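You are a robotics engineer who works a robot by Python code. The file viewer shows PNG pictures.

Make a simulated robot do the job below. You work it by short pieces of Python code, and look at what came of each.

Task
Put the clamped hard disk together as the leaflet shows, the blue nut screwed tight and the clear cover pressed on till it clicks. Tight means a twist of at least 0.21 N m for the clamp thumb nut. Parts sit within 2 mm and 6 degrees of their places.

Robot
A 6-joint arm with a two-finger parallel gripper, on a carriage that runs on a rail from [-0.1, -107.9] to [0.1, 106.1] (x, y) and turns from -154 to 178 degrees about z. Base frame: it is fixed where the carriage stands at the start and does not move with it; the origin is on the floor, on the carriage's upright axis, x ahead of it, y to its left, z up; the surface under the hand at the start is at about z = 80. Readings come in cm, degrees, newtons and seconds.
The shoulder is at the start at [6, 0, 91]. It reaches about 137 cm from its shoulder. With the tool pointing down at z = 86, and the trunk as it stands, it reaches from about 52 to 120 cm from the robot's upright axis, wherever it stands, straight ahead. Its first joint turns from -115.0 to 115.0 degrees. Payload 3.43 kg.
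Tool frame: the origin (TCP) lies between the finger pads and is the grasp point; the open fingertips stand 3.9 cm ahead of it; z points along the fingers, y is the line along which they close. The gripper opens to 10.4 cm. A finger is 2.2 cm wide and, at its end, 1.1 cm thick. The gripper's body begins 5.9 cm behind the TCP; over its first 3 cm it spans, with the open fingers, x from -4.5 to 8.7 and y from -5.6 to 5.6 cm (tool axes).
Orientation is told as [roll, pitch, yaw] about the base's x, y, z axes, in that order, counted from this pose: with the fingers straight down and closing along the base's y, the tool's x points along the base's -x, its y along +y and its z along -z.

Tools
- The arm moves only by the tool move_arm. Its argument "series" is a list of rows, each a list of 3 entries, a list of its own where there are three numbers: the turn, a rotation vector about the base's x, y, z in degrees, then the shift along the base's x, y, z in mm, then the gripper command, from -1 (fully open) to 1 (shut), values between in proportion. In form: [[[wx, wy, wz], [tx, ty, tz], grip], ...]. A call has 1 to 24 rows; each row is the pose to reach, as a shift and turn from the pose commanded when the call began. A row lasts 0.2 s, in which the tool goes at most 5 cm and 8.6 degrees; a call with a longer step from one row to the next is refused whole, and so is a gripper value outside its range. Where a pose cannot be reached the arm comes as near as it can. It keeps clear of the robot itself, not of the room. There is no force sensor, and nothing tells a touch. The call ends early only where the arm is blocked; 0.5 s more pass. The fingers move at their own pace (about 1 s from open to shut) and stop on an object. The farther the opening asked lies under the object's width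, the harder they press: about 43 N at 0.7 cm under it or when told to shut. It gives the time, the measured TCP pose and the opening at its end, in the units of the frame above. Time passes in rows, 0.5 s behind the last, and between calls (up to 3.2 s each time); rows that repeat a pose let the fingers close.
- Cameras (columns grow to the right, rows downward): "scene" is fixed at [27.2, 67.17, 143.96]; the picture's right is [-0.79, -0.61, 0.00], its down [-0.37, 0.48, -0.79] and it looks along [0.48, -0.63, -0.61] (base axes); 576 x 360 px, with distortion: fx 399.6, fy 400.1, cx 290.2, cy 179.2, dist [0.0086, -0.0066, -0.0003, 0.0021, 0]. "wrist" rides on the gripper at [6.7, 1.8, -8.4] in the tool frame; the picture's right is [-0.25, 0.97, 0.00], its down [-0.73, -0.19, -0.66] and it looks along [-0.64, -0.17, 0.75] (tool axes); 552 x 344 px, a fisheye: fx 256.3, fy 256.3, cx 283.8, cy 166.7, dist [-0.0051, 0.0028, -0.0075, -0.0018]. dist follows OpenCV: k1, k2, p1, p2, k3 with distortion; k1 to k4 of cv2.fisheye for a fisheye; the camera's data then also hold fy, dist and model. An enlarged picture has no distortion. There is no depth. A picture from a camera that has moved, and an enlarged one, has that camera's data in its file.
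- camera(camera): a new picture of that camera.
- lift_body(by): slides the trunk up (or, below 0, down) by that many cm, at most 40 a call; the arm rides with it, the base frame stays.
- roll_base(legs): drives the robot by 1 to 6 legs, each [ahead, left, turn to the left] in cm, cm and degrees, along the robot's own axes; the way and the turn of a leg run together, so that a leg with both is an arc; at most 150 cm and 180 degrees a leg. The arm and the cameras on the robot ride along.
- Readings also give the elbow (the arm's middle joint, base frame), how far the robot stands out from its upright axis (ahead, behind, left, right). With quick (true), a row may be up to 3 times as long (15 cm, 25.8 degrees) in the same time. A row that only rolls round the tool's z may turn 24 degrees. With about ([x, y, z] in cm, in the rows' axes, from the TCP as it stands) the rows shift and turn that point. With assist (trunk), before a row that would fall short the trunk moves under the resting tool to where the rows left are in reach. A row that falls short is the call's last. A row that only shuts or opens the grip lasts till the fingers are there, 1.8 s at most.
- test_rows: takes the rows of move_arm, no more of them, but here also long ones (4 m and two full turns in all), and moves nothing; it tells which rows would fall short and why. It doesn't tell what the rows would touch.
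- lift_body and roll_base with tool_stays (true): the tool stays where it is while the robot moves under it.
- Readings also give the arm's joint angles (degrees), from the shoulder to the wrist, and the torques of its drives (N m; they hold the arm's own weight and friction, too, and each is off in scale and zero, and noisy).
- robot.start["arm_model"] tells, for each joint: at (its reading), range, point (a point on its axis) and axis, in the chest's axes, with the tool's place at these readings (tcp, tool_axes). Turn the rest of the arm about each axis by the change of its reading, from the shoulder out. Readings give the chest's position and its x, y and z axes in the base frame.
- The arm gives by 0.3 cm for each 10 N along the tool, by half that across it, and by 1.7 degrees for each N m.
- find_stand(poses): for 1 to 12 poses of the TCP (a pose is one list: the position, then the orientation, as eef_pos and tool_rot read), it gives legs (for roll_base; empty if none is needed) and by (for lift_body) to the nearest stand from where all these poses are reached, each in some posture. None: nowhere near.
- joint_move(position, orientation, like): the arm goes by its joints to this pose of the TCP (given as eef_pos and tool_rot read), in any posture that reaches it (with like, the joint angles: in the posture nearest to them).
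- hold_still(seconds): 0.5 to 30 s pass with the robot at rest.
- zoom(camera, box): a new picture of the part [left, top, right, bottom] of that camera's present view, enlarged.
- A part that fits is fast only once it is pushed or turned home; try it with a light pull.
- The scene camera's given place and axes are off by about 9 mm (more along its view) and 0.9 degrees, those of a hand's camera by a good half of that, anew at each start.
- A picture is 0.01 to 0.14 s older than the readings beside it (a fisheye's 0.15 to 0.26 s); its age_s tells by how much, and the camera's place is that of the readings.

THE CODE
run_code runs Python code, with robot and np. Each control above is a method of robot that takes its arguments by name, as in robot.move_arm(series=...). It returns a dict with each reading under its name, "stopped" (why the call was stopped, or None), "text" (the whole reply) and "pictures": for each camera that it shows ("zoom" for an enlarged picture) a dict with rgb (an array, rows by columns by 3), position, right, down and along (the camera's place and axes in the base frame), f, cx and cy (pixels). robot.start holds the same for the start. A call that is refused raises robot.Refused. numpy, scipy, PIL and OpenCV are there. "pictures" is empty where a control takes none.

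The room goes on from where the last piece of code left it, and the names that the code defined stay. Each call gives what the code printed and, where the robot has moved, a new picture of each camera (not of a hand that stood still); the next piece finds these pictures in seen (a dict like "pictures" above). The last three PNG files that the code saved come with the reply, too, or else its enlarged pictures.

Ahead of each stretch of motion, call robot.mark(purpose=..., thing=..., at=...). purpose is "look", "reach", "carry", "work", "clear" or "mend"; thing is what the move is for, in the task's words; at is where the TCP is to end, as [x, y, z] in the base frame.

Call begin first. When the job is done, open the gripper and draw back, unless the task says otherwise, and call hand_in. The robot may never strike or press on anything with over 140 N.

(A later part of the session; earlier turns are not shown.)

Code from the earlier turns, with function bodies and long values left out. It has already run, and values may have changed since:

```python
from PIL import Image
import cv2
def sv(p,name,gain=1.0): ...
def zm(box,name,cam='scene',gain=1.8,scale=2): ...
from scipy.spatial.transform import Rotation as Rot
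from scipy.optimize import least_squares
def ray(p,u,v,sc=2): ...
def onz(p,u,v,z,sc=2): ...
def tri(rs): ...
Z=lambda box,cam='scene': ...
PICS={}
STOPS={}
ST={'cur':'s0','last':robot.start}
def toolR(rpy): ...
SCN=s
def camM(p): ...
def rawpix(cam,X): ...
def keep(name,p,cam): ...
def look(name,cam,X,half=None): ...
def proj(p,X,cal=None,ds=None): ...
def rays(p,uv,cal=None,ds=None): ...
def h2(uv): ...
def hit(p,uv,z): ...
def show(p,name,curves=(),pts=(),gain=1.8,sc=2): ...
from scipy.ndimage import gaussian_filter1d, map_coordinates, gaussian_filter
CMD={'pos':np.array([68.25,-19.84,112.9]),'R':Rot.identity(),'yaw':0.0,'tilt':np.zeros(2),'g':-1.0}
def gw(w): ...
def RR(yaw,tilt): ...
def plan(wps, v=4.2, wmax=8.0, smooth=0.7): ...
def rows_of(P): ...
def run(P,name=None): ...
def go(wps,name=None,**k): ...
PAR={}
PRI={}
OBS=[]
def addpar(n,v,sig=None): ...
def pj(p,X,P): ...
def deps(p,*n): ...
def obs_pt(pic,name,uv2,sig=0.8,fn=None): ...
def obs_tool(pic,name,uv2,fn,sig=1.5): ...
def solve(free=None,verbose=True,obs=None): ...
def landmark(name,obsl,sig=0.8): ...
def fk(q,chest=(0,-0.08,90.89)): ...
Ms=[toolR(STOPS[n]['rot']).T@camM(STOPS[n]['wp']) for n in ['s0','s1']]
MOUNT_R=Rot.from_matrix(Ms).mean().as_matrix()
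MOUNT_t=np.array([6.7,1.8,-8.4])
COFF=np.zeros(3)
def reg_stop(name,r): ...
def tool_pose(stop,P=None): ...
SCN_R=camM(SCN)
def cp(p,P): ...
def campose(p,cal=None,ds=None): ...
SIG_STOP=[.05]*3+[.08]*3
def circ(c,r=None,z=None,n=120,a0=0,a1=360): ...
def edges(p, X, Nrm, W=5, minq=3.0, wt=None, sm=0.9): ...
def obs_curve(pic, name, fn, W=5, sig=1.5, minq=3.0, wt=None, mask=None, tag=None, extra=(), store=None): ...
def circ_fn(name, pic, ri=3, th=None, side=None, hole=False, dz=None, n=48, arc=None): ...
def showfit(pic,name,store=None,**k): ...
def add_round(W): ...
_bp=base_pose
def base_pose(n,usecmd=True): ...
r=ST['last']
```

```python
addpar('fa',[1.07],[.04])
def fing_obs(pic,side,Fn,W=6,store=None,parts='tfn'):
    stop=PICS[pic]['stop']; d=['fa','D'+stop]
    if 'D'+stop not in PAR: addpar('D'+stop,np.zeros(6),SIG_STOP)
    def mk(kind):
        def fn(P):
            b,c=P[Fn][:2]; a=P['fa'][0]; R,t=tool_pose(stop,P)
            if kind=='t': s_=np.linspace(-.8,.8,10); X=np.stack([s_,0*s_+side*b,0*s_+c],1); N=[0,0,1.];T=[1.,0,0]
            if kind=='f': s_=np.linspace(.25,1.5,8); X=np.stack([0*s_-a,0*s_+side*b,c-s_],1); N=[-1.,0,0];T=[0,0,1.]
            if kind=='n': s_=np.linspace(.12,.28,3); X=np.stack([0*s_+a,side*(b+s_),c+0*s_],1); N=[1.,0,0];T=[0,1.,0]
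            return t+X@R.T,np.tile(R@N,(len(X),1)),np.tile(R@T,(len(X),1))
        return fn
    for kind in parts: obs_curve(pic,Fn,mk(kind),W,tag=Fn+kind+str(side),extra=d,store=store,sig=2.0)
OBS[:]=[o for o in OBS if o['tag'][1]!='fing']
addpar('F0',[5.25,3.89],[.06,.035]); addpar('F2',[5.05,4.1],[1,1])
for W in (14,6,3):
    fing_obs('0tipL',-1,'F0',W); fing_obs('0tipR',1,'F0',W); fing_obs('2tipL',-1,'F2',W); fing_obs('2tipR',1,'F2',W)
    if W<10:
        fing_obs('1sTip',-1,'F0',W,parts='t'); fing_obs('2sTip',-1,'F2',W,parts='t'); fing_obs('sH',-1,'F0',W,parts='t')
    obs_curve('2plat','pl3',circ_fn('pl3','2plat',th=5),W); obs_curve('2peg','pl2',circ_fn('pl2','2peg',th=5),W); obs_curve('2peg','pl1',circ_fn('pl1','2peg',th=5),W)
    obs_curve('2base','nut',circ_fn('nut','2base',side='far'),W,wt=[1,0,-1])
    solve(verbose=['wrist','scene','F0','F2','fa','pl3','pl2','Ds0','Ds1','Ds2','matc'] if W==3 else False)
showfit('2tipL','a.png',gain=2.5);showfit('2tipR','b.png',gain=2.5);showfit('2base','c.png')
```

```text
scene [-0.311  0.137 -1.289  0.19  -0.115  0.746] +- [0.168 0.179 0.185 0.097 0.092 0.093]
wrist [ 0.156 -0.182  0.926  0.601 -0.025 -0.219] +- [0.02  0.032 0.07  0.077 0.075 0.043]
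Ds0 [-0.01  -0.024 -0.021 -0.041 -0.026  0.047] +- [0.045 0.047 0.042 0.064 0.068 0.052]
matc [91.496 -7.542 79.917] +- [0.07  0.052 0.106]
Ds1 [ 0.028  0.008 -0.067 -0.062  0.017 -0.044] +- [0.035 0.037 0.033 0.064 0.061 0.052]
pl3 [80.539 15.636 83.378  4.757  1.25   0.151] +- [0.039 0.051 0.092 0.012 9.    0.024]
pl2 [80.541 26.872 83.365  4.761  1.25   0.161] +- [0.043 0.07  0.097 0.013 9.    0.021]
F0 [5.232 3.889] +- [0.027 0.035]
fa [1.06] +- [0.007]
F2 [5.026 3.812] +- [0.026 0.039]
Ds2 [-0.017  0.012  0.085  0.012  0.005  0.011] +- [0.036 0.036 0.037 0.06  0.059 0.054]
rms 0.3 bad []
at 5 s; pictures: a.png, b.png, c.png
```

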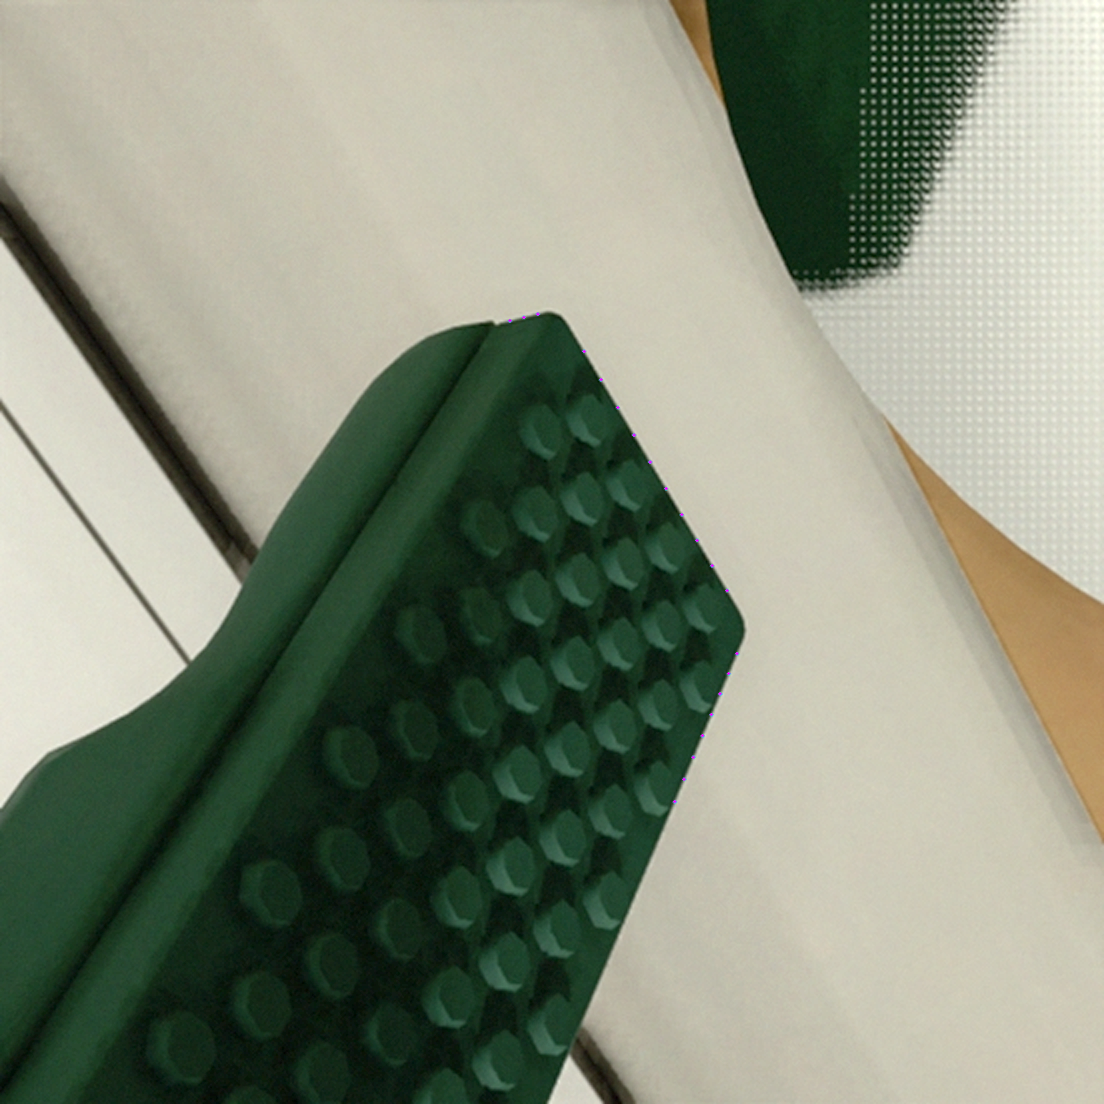

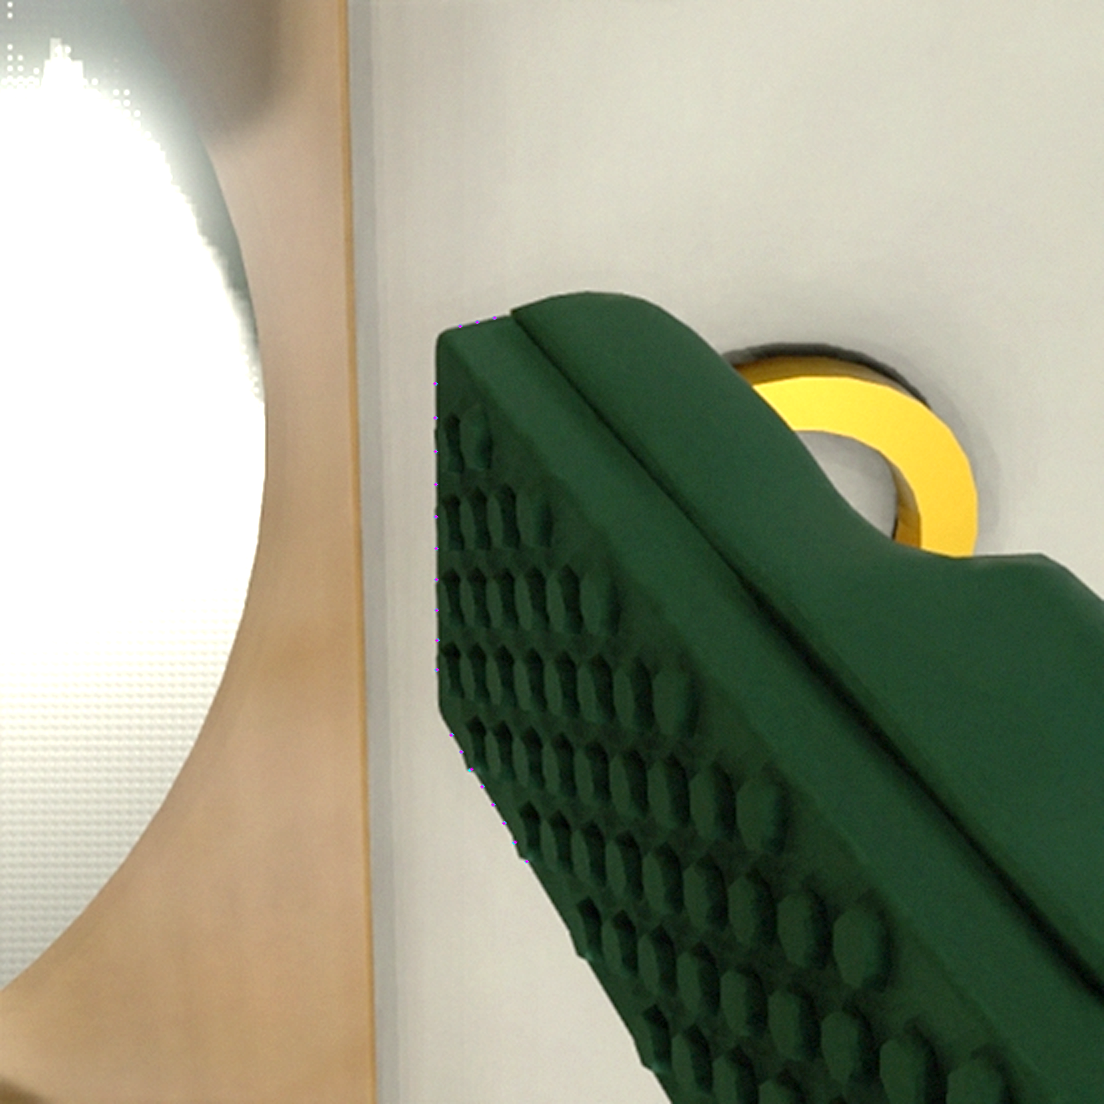

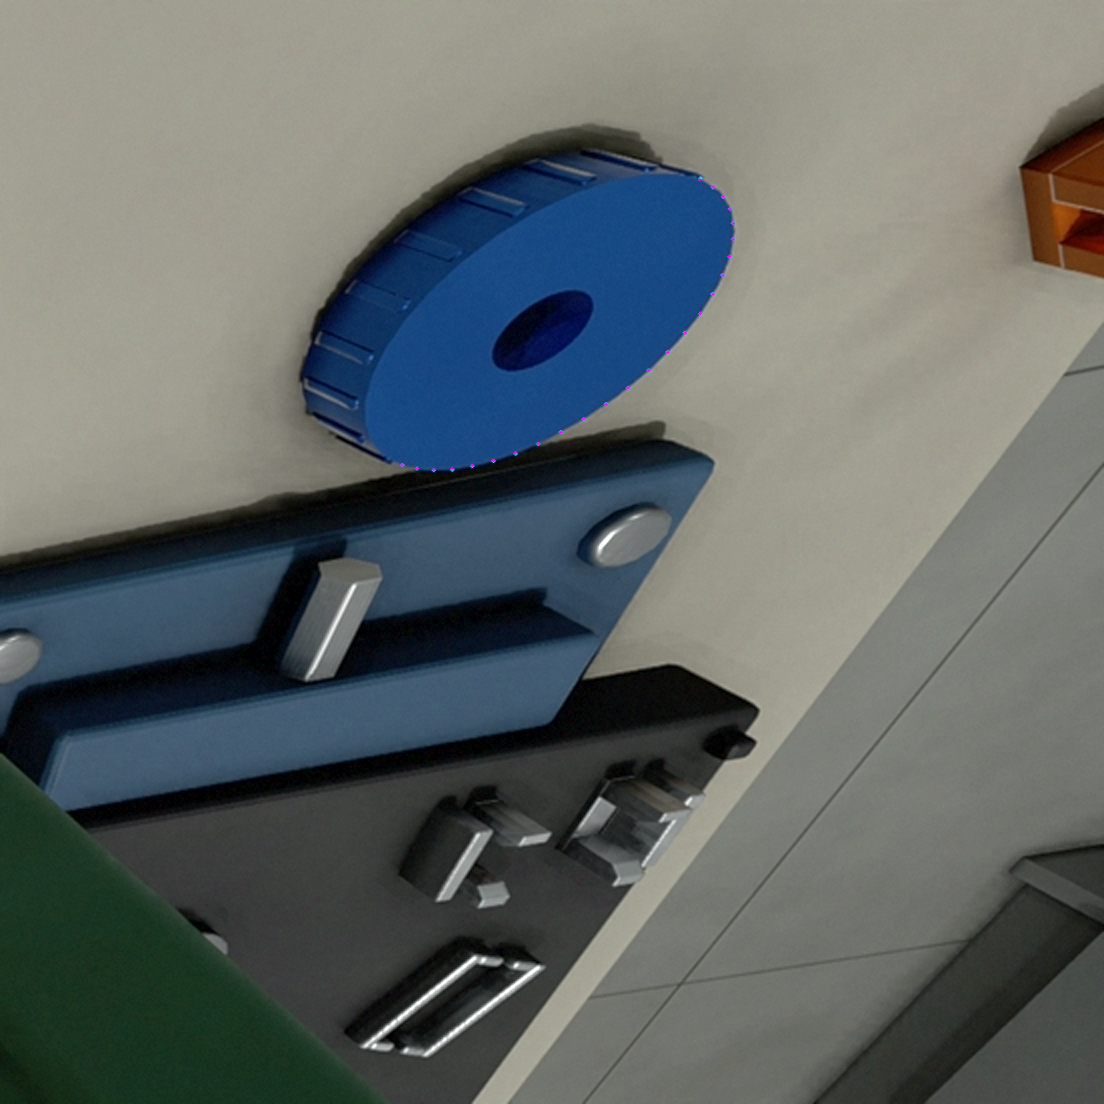

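```python
ROFF=np.array([0.005,0.06,0.03])
def base_pose(n,usecmd=True):
    S=STOPS[n]; p=S['wp']; R1=toolR(S['rot']); R2=camM(p)@MOUNT_R.T
    R3=RR(S['cmd'][1],S['cmd'][2]).as_matrix()@np.diag([-1.,1,-1])
    S['R']=Rot.from_matrix([R1,R2,R3]).mean(weights=[1,1,1.5 if usecmd else 0.001]).as_matrix()
    t2=np.array(p['position'])-R2@MOUNT_t; rd=(S['pos']+t2)/2-ROFF; k=0.7 if usecmd else 0
    S['t']=k*S['cmd'][0]+(1-k)*rd; S['t2']=t2
for n in STOPS: base_pose(n)
SIG_STOP=[.04]*3+[.08]*3
for n in ['Ds0','Ds1','Ds2']: PRI[n]=(np.zeros(6),np.array(SIG_STOP))
for n in ['pl1','pl2','pl3']: PRI[n][1][3]=0.012
landmark('cornA',[('sA',880,404),('2base',757,711),('1base',505,848)],2)
landmark('sockA',[('sA',598,557),('2base',424,1055)],1.5); landmark('sockB',[('sA',697,513),('2base',544,966),('1base',416,1036)],1.5)
obs_pt('2base','bolt2',[630,535],1.5); obs_pt('2base','nuth',[543,331],1.5)
solve(verbose=['wrist','scene','F0','F2','fa','pl3','pl2','pl1','Ds0','Ds1','Ds2','matc','cornA','sockA','sockB','bolt1','bolt2','pin1','pin2','pivot','ringA','nut'])
xc=(PAR['bolt1'][0]+PAR['bolt2'][0])/2
def onx(pic,uv2,x):
    t,d=rays(PICS[pic],h2(uv2)); return t+d*((x-t[0])/d[:,0])[:,None]
print('xc',xc,'stud top',onx('sB',[636,133],xc),'hub top',onx('sB',[640,163],xc),'flange',onx('sB',[645,212],xc))
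print('pin base',onx('sA',[[461,212],[333,333]],PAR['pin1'][0]))
z=PAR['cornA'][2]
print('base corners',hit(PICS['sB'],h2([[196,287],[676,622]]),z),hit(PICS['sA'],h2([[422,143],[880,404]]),z))
```

```text
scene [-0.295  0.177 -1.15   0.229 -0.104  0.762] +- [0.158 0.17  0.12  0.092 0.089 0.089]
wrist [ 0.156 -0.181  0.919  0.605 -0.025 -0.222] +- [0.02  0.031 0.067 0.074 0.074 0.042]
Ds0 [-0.007 -0.011 -0.028 -0.057 -0.033  0.041] +- [0.037 0.037 0.034 0.062 0.067 0.05 ]
matc [91.471 -7.589 79.942] +- [0.063 0.048 0.093]
Ds1 [ 0.031  0.003 -0.031 -0.063  0.016 -0.037] +- [0.029 0.03  0.028 0.063 0.059 0.052]
bolt1 [65.921 22.491 80.753] +- [0.04  0.051 0.083]
bolt2 [59.088 22.493 80.745] +- [0.042 0.051 0.082]
pin1 [65.848 25.719 83.75 ] +- [0.042 0.056 0.082]
pin2 [65.845 29.126 83.759] +- [0.043 0.06  0.082]
pivot [63.301 27.436 83.942] +- [0.042 0.058 0.082]
pl3 [80.527 15.575 83.387  4.75   1.25   0.153] +- [0.032 0.041 0.076 0.007 9.    0.023]
pl2 [80.531 26.796 83.374  4.754  1.25   0.165] +- [0.036 0.052 0.081 0.008 9.    0.019]
pl1 [80.533 38.029 83.369  4.753  1.25   0.171] +- [0.043 0.065 0.086 0.008 9.    0.018]
ringA [71.623 19.482 80.205  1.649  1.25   0.4  ] +- [0.034 0.044 0.079 0.009 0.009 0.1  ]
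nut [61.339 19.402 80.696  1.596  0.425] +- [0.038 0.045 0.079 0.008 0.007]
F0 [5.235 3.889] +- [0.026 0.035]
fa [1.061] +- [0.007]
F2 [5.028 3.812] +- [0.025 0.039]
Ds2 [-0.023  0.006  0.057  0.006  0.02   0.016] +- [0.029 0.03  0.029 0.059 0.058 0.053]
cornA [57.513 24.784 81.753] +- [0.063 0.068 0.092]
sockA [59.139 30.317 82.099] +- [0.057 0.072 0.09 ]
sockB [58.378 28.652 82.122] +- [0.055 0.067 0.088]
rms 0.3 bad []
xc 62.50425003264482 stud top [[62.504 34.116 84.12 ]] hub top [[62.504 34.099 83.364]] flange [[62.504 34.103 82.143]]
pin base [[65.848 25.73  81.86 ]
 [65.848 29.145 81.837]]
base corners [[67.483 39.278 81.753]
 [57.378 39.247 81.753]] [[67.526 24.809 81.753]
 [57.495 24.757 81.753]]
at 5 s; pictures: none, as the robot has not moved
```

```python
def off(): return tool_pose(ST['cur'])[1]-CMD['pos']
print('off',off())
tgt=np.r_[PAR['pl3'][:2],PAR['pl3'][2]-0.40+3.70]-off()
robot.mark(purpose='reach',thing='first platter',at=list(np.round(tgt,2)))
P=plan([dict(p=tgt,v=1.2)]); q=P[-1].copy(); q[6]=gw(9.1)
r=run(np.vstack([P,P[-1],q]),'s3')
T=tool_pose('s3')[1]
look('3tipL','wrist',T+[4.8,0,-3],46); look('3tipR','wrist',T+[-4.8,0,-3],46)
look('3plat','wrist',PAR['pl3'][:3],105); look('3sTip','scene',[80.47,15.55,84.5],48); look('3peg','wrist',[80.47,29,83.4],60);look('3hole','wrist',PAR['pl3'][:3],46)
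show('3tipL','a.png',gain=2);show('3plat','b.png',gain=1.5);show('3sTip','c.png',gain=2.2)
```

```text
off [-0.024  0.009  0.031]
   camera-derived err [-0.105  0.162  0.21 ]
s3 rows 7 t 6.9 cmd [80.552 15.566 86.655] 90.0 | pos [80.43, 15.79, 86.75] err [-0.122  0.224  0.095] rot [0.1, 0.1, 90.2] w 9.5 
   tq [1.18, -59.88, 0.87, -9.55, -0.1, -0.56, 0.16] q [-11.9, 37.4, 0.0, 107.2, -0.1, 35.6, -78.1] [-52.5, 46.5]
at 7 s; pictures: scene, wrist, a.png, b.png, c.png
```

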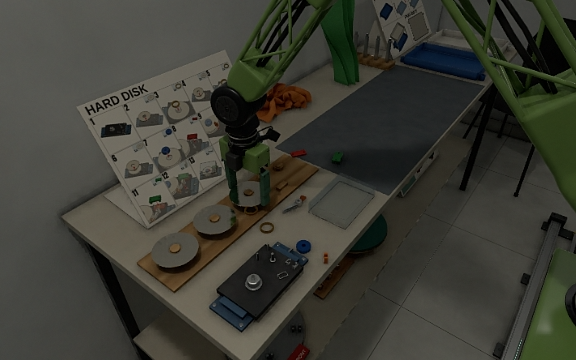

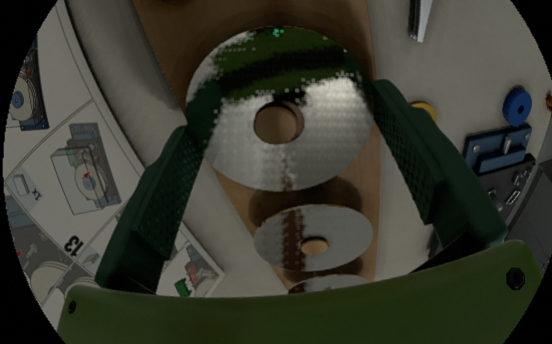

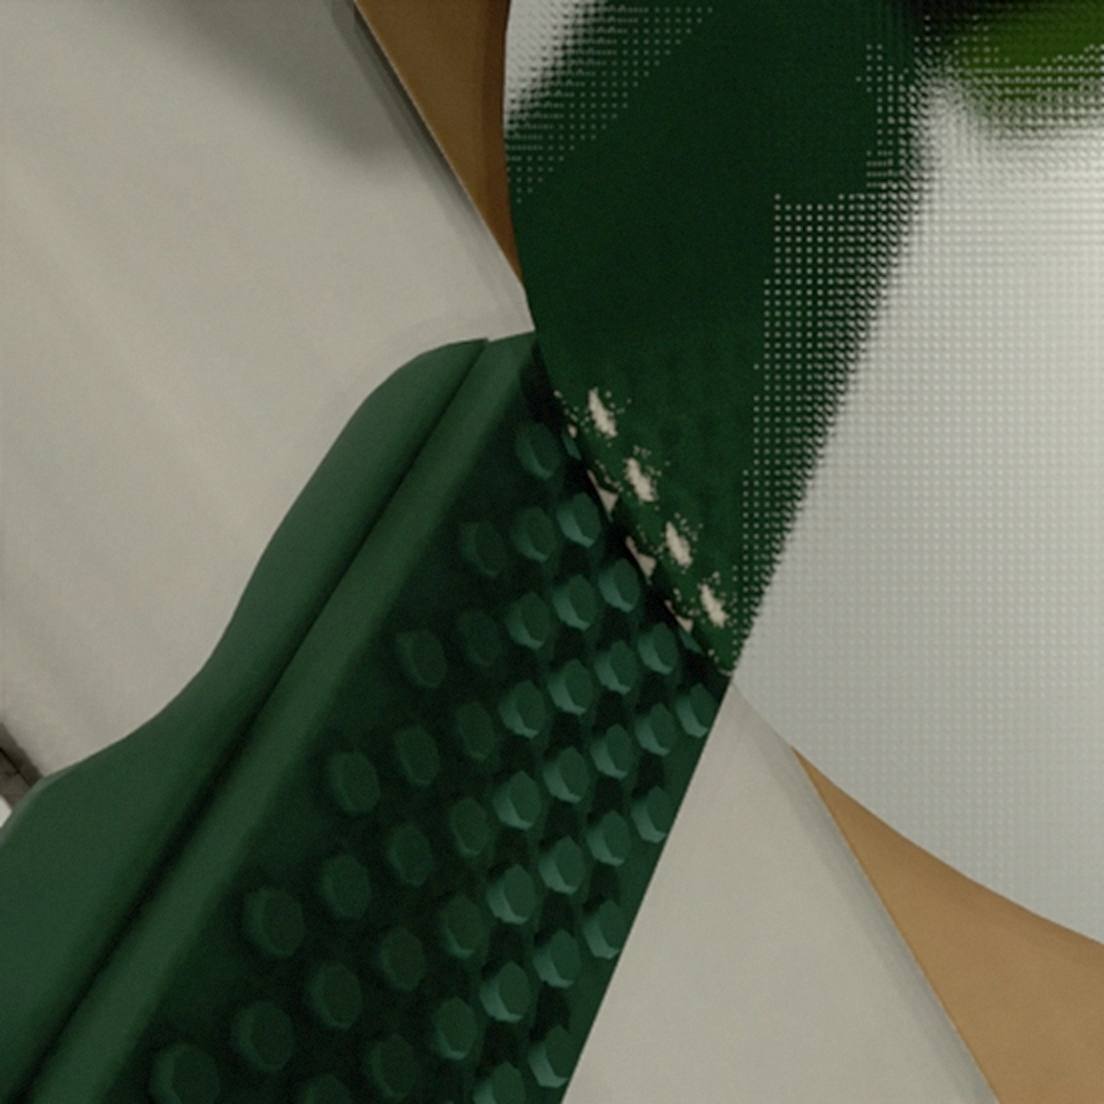

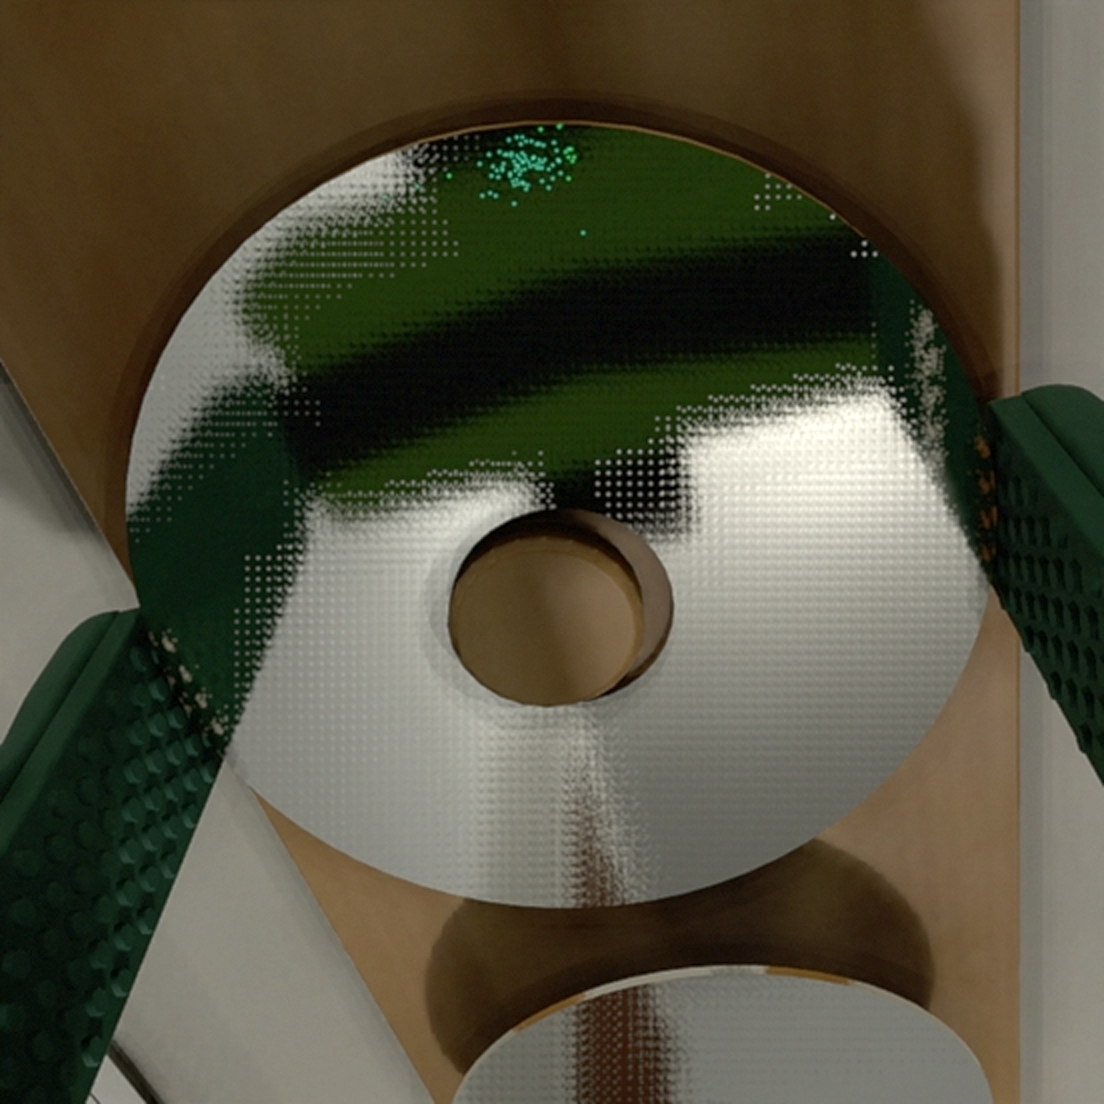

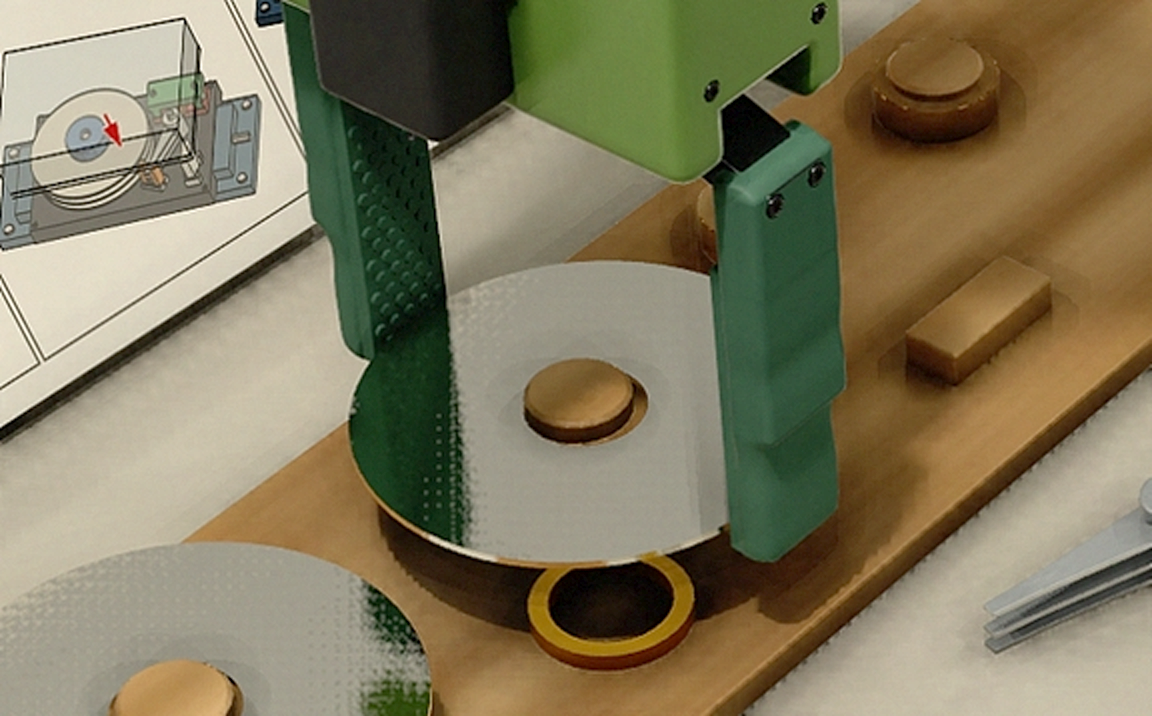

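```python
addpar('Ds3',np.zeros(6),[.1]*3+[.12]*3)
addpar('F3',[4.78,3.72],[1,1])
def held_fn(name,pic,ri=3,th=None,side=None,hole=False,n=48,arc=None,dz=0.):
    # PAR[name]=[x,y,z of top face in tool frame, r, r2, thickness, tilt x, tilt y]
    stop=PICS[pic]['stop']; a=np.radians(np.linspace(*(arc or (0,360)),n,endpoint=False)); N0=np.stack([np.cos(a),np.sin(a),0*a],1)
    if 'D'+stop not in PAR: addpar('D'+stop,np.zeros(6),SIG_STOP)
    def frame(P):
        R,t=tool_pose(stop,P); c=P[name]; return R@cv2.Rodrigues(np.radians([c[6],c[7],0.]))[0],t+R@c[:3]
    R,t=frame(PAR); v=(campose(PICS[pic])[1]-t)@R-N0*PAR[name][ri]; wall=(N0*v).sum(1)*(-1 if hole else 1)>0
    if side: m=wall if side=='wall' else ~wall; N0=N0[m]; wall=wall[m]
    T0=np.cross([0,0,1.],N0)
    def fn(P):
        R,t=frame(P); c=P[name]; X=N0*c[ri]; X[:,2]+=dz
        if th is not None: X[:,2]+=wall*(c[th] if isinstance(th,int) else th)
        return t+X@R.T,N0@R.T,T0@R.T
    return fn
addpar('H3',[0,0,3.35,4.75,1.25,.16,0,0],[.3,.1,.3,.004,.01,.01,1,1])
for W in (14,8,4,3):
    obs_curve('3peg','pl2',circ_fn('pl2','3peg',th=5),W); obs_curve('3peg','pl1',circ_fn('pl1','3peg',th=5),W)
    for pic in ['3plat','3sTip']: obs_curve(pic,'H3',held_fn('H3',pic,th=5),W,extra=['Ds3'])
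    fing_obs('3tipL',-1,'F3',W,parts='fn'); fing_obs('3tipR',1,'F3',W,parts='fn')
    solve(free=['Ds3','H3','F3'],verbose=W==3)
print('true-cmd',off(),'readings',STOPS['s3']['pos']-CMD['pos'],STOPS['s3']['t2']-CMD['pos'])
for n in STOPS:
    R,t=tool_pose(n); S=STOPS[n]; print(n,'true-cmd',t-S['cmd'][0],'eef-true',S['pos']-t,'cam-true',S['t2']-t,'fk-true',fk(S['q'])[0]-t,np.degrees(Rot.from_matrix(R@np.diag([-1.,1,-1])).as_euler('xyz')))
showfit('3plat','a.png',gain=1.5);showfit('3peg','b.png');showfit('3sTip','c.png')
```

```text
Ds3 [-0.185 -0.019 -0.022 -0.054 -0.005  0.049] +- [0.019 0.017 0.019 0.059 0.086 0.076]
H3 [ 0.009 -0.02   3.279  4.75   1.25   0.16   0.153  0.021] +- [0.01  0.012 0.021 0.004 0.01  0.01  0.252 0.251]
F3 [4.747 3.709] +- [0.007 0.02 ]
rms 0.31 bad []
true-cmd [-0.22   0.021  0.014] readings [-0.122  0.224  0.095] [-0.105  0.162  0.21 ]
s0 true-cmd [-0.012 -0.014 -0.035] eef-true [0.012 0.014 0.035] cam-true [-0.013  0.116  0.046] fk-true [-0.023  0.036 -0.039] [-0.045 -0.038  0.055]
s1 true-cmd [0.037 0.008 0.008] eef-true [-0.057  0.072  0.172] cam-true [0.032 0.069 0.129] fk-true [ 0.002 -0.078  0.06 ] [ 0.004  0.126 90.063]
s2 true-cmd [-0.024  0.009  0.031] eef-true [ 0.014  0.091 -0.071] cam-true [ 0.035  0.031 -0.102] fk-true [-0.008  0.02  -0.161] [ 0.086  0.087 90.097]
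s3 true-cmd [-0.22   0.021  0.014] eef-true [0.099 0.204 0.08 ] cam-true [0.116 0.141 0.195] fk-true [-0.004 -0.029 -0.035] [ 0.04   0.09  90.119]
at 7 s; pictures: a.png, b.png, c.png
```

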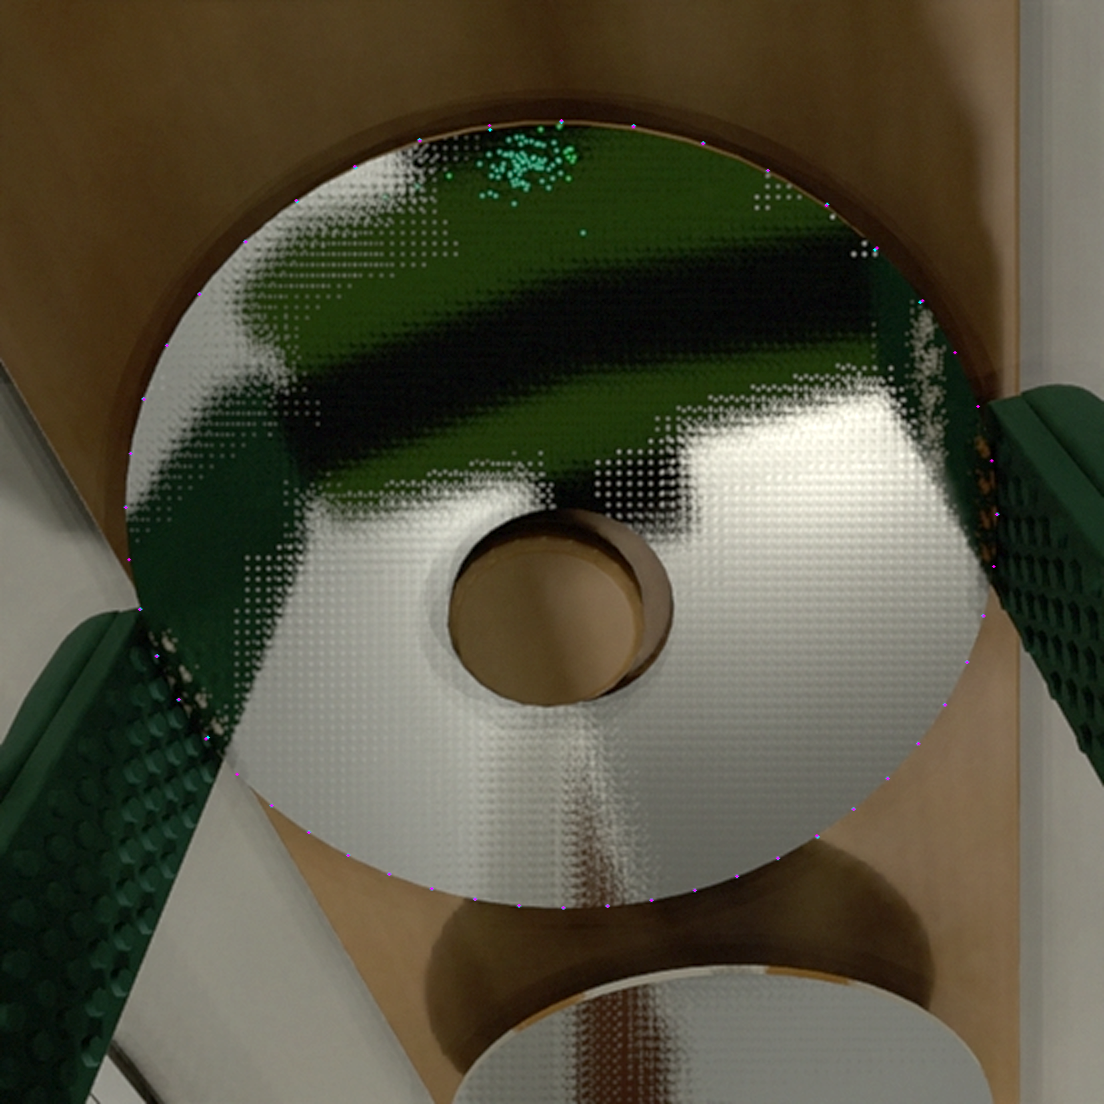

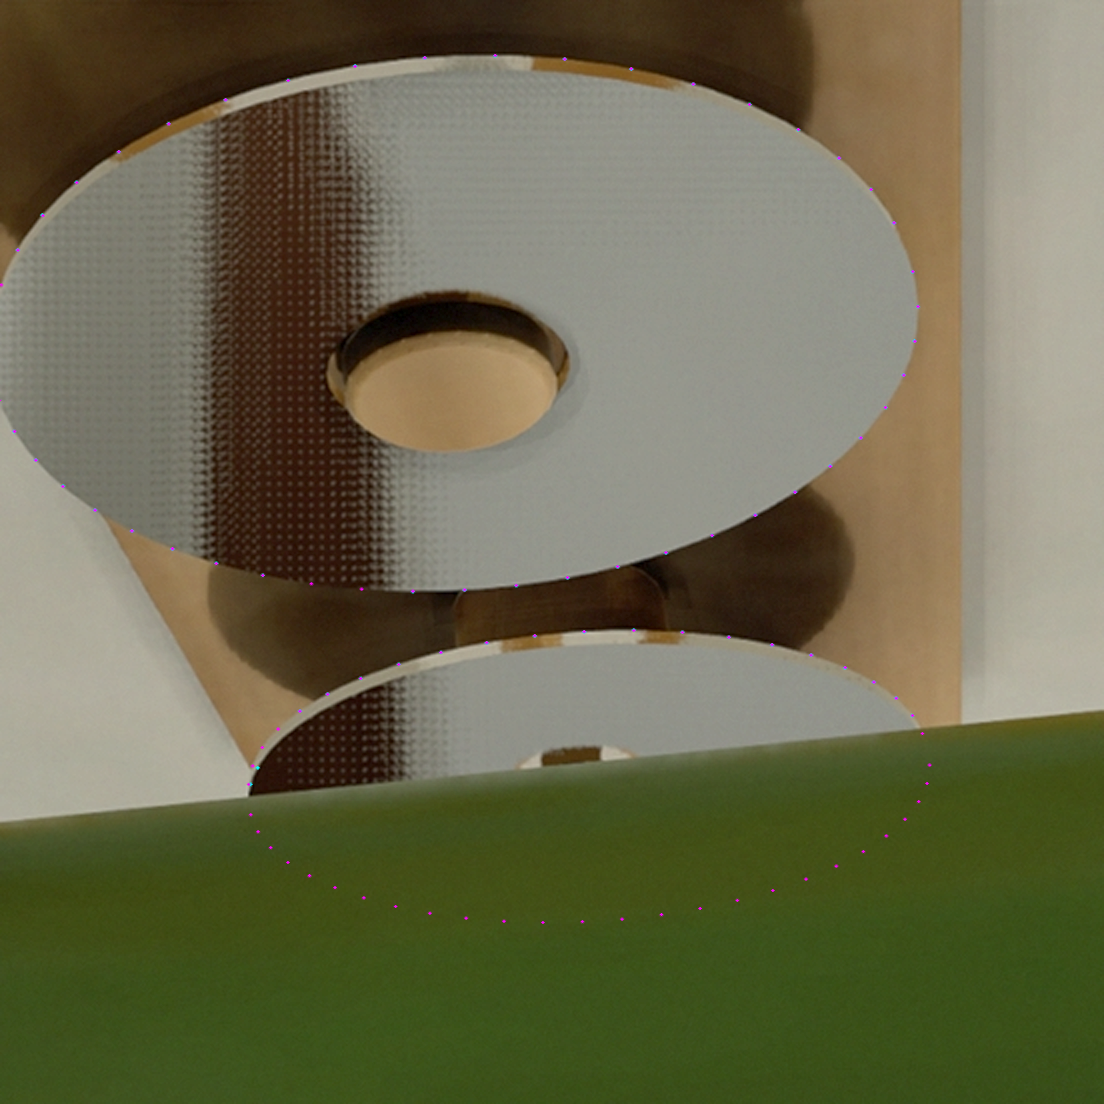

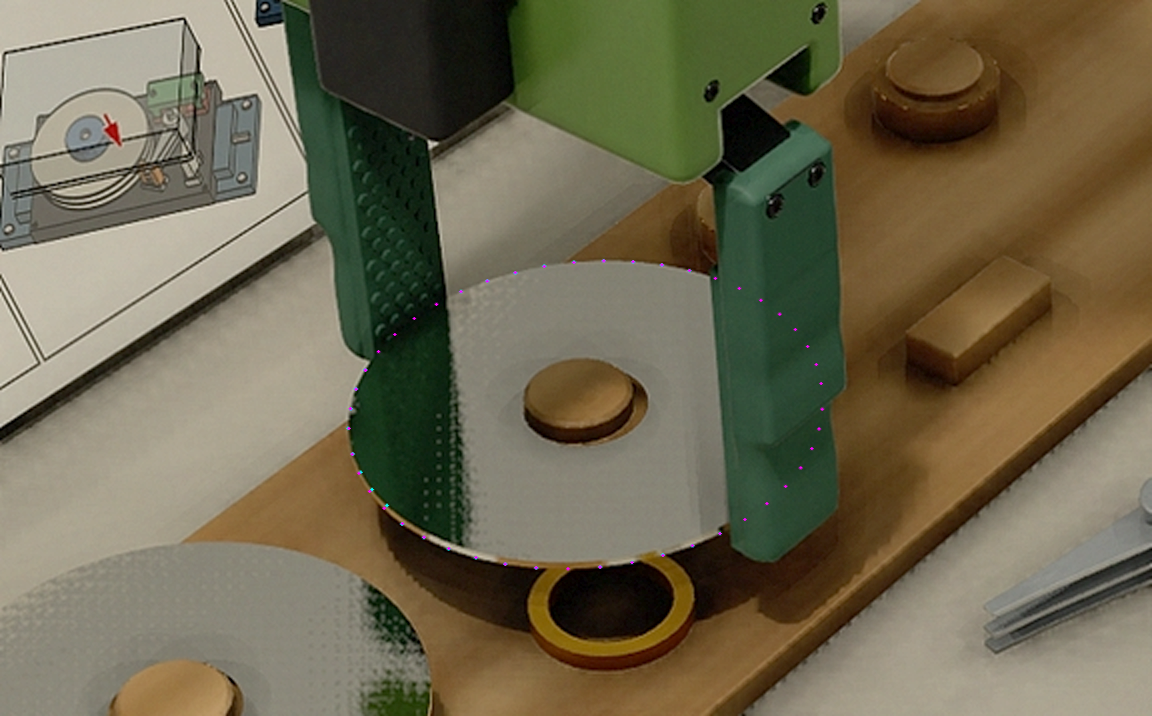

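```python
def ik(pos,yaw,q0):
    Rt=RR(yaw,(0,0)).as_matrix()@np.diag([-1.,1,-1]); ii=[0,1,3,4,5,6]
    def f(x):
        q=np.zeros(7);q[ii]=x; t,R=fk(q); return np.r_[t-pos,Rot.from_matrix(R@Rt.T).as_rotvec()*57]
    q=np.zeros(7); q[ii]=least_squares(f,np.array(q0)[ii]).x; return q
for n in STOPS: S=STOPS[n]; print(n,np.array(S['q'])-ik(S['cmd'][0],S['cmd'][1],S['q']))
HUB=np.array([62.50,34.10])
tgt=np.r_[HUB,84.05+0.16+3.28]
robot.mark(purpose='carry',thing='first platter',at=[62.5,34.1,85.7])
P=plan([dict(d=[0,0,3.2],v=1.3),dict(p=np.r_[HUB,90.3],v=3.6),dict(p=tgt,v=1.1)]); print(P[:,:3])
r=run(P,'s4')
look('4hole','wrist',[62.5,34.1,84],46); look('4plat','wrist',[62.5,34.1,84.2],105); look('4base','wrist',[62.5,26.5,82.5],70); look('4s','scene',[62.5,33,84],48)
show('4hole','a.png',gain=1.5);show('4base','b.png');show('4s','c.png')
```

```text
s0 [-0.011 -0.004  0.     0.111 -0.007 -0.118  0.014]
s1 [ 0.013 -0.019  0.    -0.064 -0.206  0.072 -0.01 ]
s2 [-0.045  0.104  0.    -0.015 -0.106  0.099  0.048]
s3 [-0.046 -0.07   0.     0.214 -0.105  0.044  0.049]
[[80.552 15.566 86.968]
 [80.552 15.566 87.889]
 [80.427 15.694 89.034]
 [79.404 16.744 89.751]
 [77.303 18.901 89.935]
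 [74.945 21.322 89.993]
 [72.588 23.742 90.051]
 [70.23  26.163 90.11 ]
 [67.873 28.584 90.168]
 [65.518 31.001 90.224]
 [63.487 33.087 90.131]
 [62.589 34.009 89.514]
 [62.5   34.1   88.534]
 [62.5   34.1   87.754]
 [62.5   34.1   87.49 ]]
   camera-derived err [ 11.481 -11.584   2.569]
s4 rows 15 t 8.8 cmd [62.5  34.1  87.49] 90.0 | pos [73.64, 22.47, 90.06] err [ 11.14 -11.63   2.57] rot [0.1, 0.1, 90.2] w 9.5 
   tq [1.12, -54.81, 0.95, -10.5, -0.12, -0.61, 0.11] q [-18.5, 32.7, 0.0, 112.1, -0.1, 35.3, -71.5] [-52.5, 46.5]
at 9 s; pictures: scene, wrist, a.png, b.png, c.png
```

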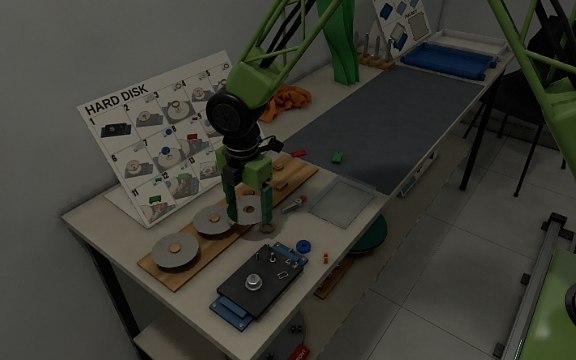

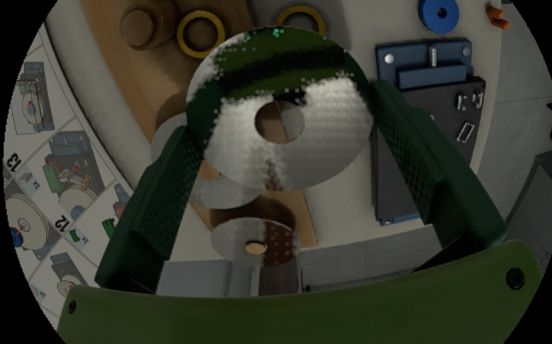

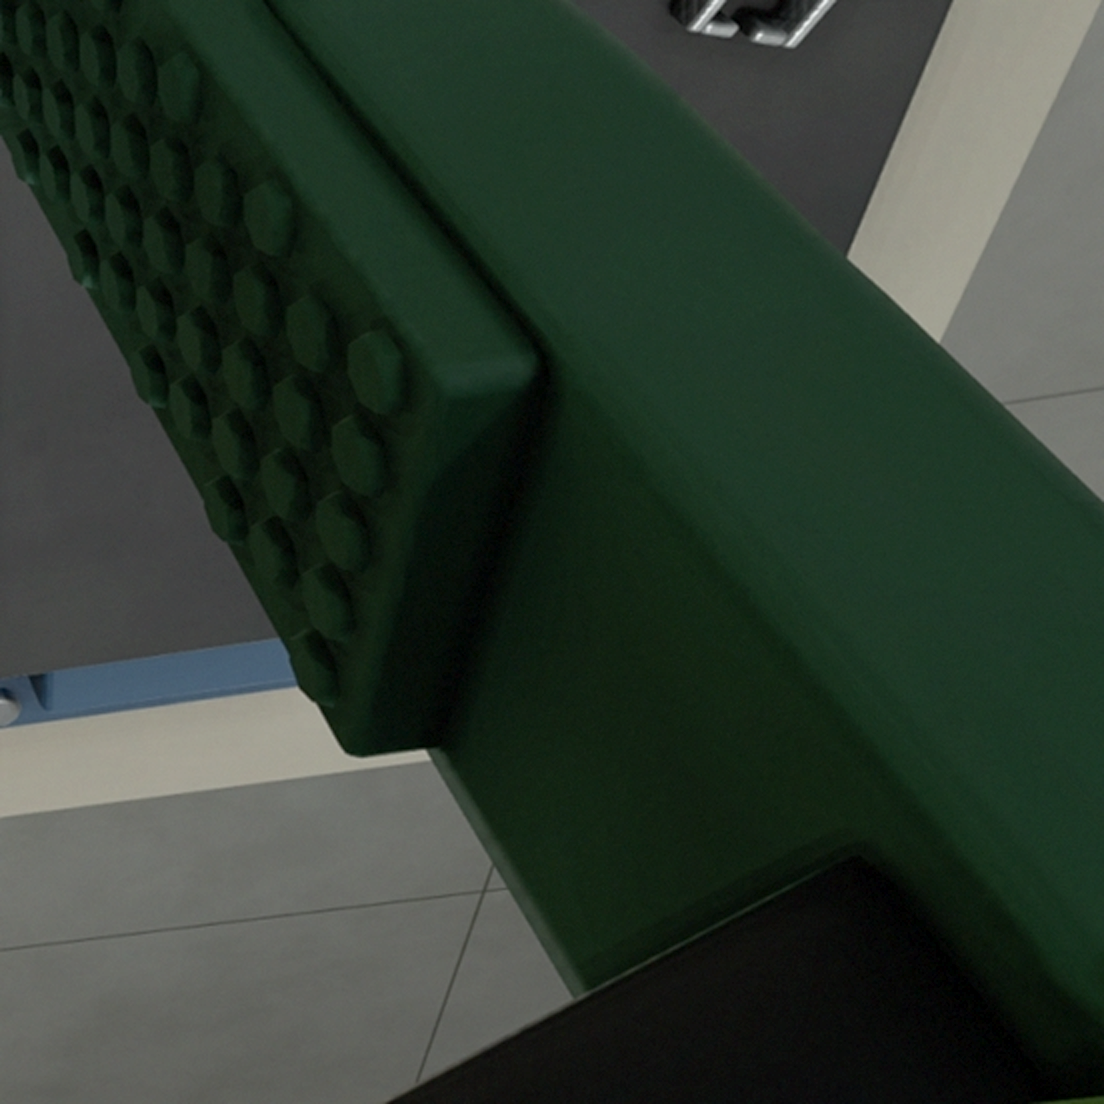

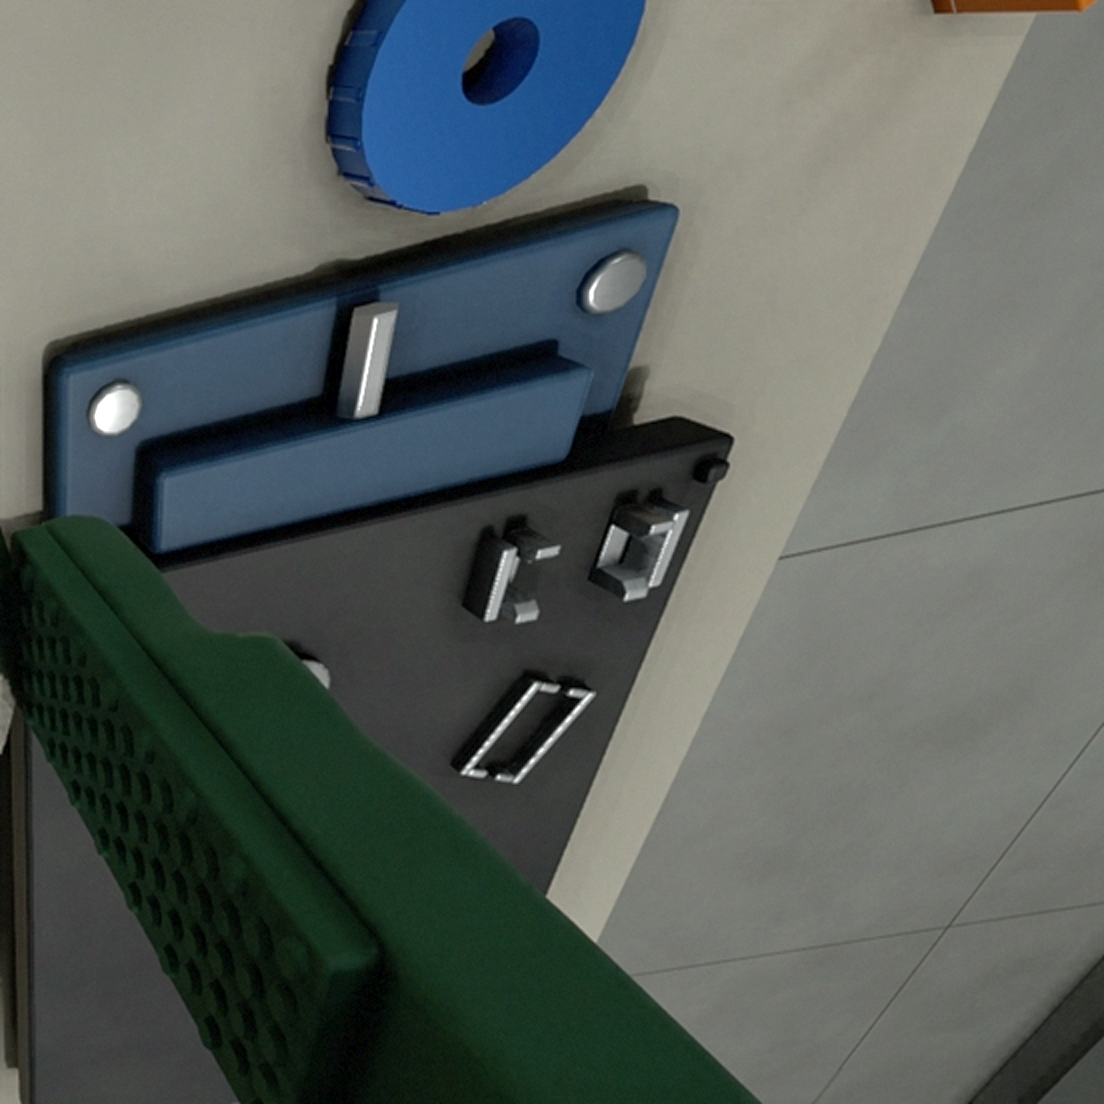

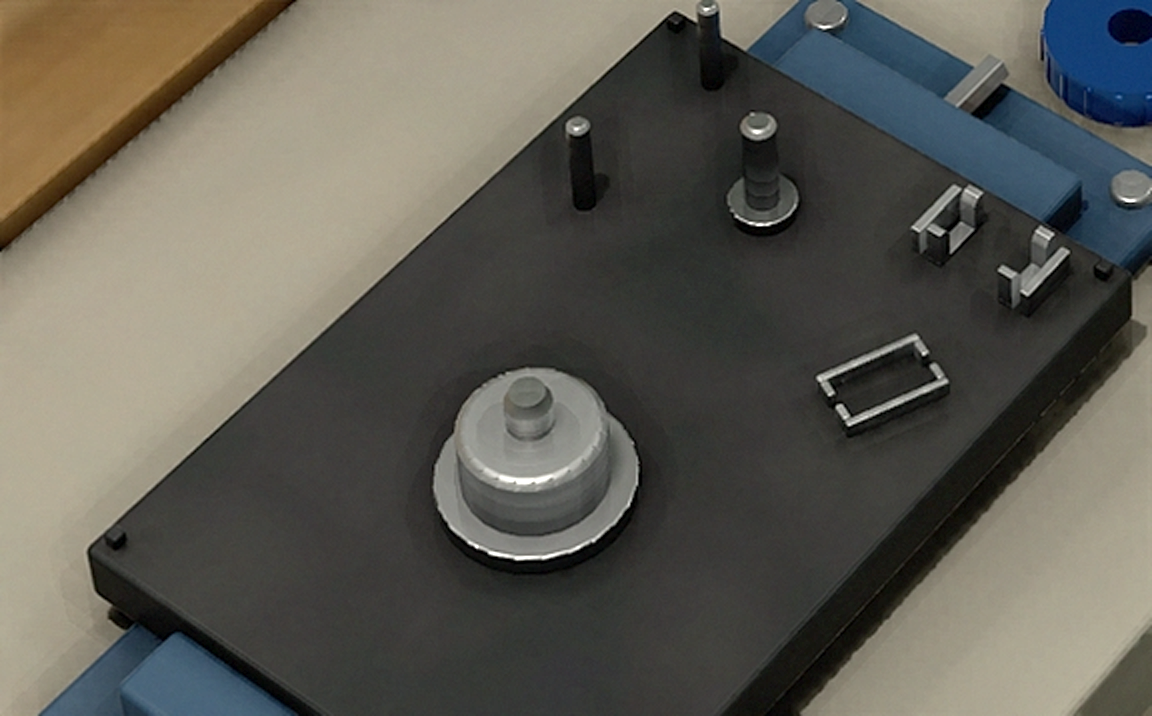

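```python
print(r['text']); print(r.keys())
```

```text
clock: 8.8
eef_pos: [73.64, 22.47, 90.06]
tool_rot: [0.1, 0.1, 90.2]
gripper_width: 9.5
joint angles: [-18.5, 32.7, 0.0, 112.1, -0.1, 35.3, -71.5]
joint torques: [1.12, -54.81, 0.95, -10.5, -0.12, -0.61, 0.11]
elbow: [45.07, 12.76, 146.5]
out of reach, approached as far as the arm can: row 7 (row 7: the arm would meet the robot's body; short by 1.7 cm and 0.0 degrees)
joints allow a turn about the tool's z of: [240.0, -100.0]
trunk travel left (down, up): [-52.5, 46.5]
robot x, y, heading: [0.1, -0.13, -0.0]
stands out: [80.9, 26.5, 129.1, 130.9]
chest position: [-0.0, -0.09, 90.89]
chest axes: [[1.0, -0.0002, 0.0], [0.0002, 1.0, 0.0], [0.0, 0.0, 1.0]]
dict_keys(['stopped', 'text', 'clock', 'eef_pos', 'tool_rot', 'gripper_width', 'joint angles', 'joint torques', 'elbow', 'out of reach, approached as far as the arm can', "joints allow a turn about the tool's z of", 'trunk travel left (down, up)', 'robot x, y, heading', 'stands out', 'chest position', 'chest axes', 'pictures'])
at 9 s; pictures: none, as the robot has not moved
```

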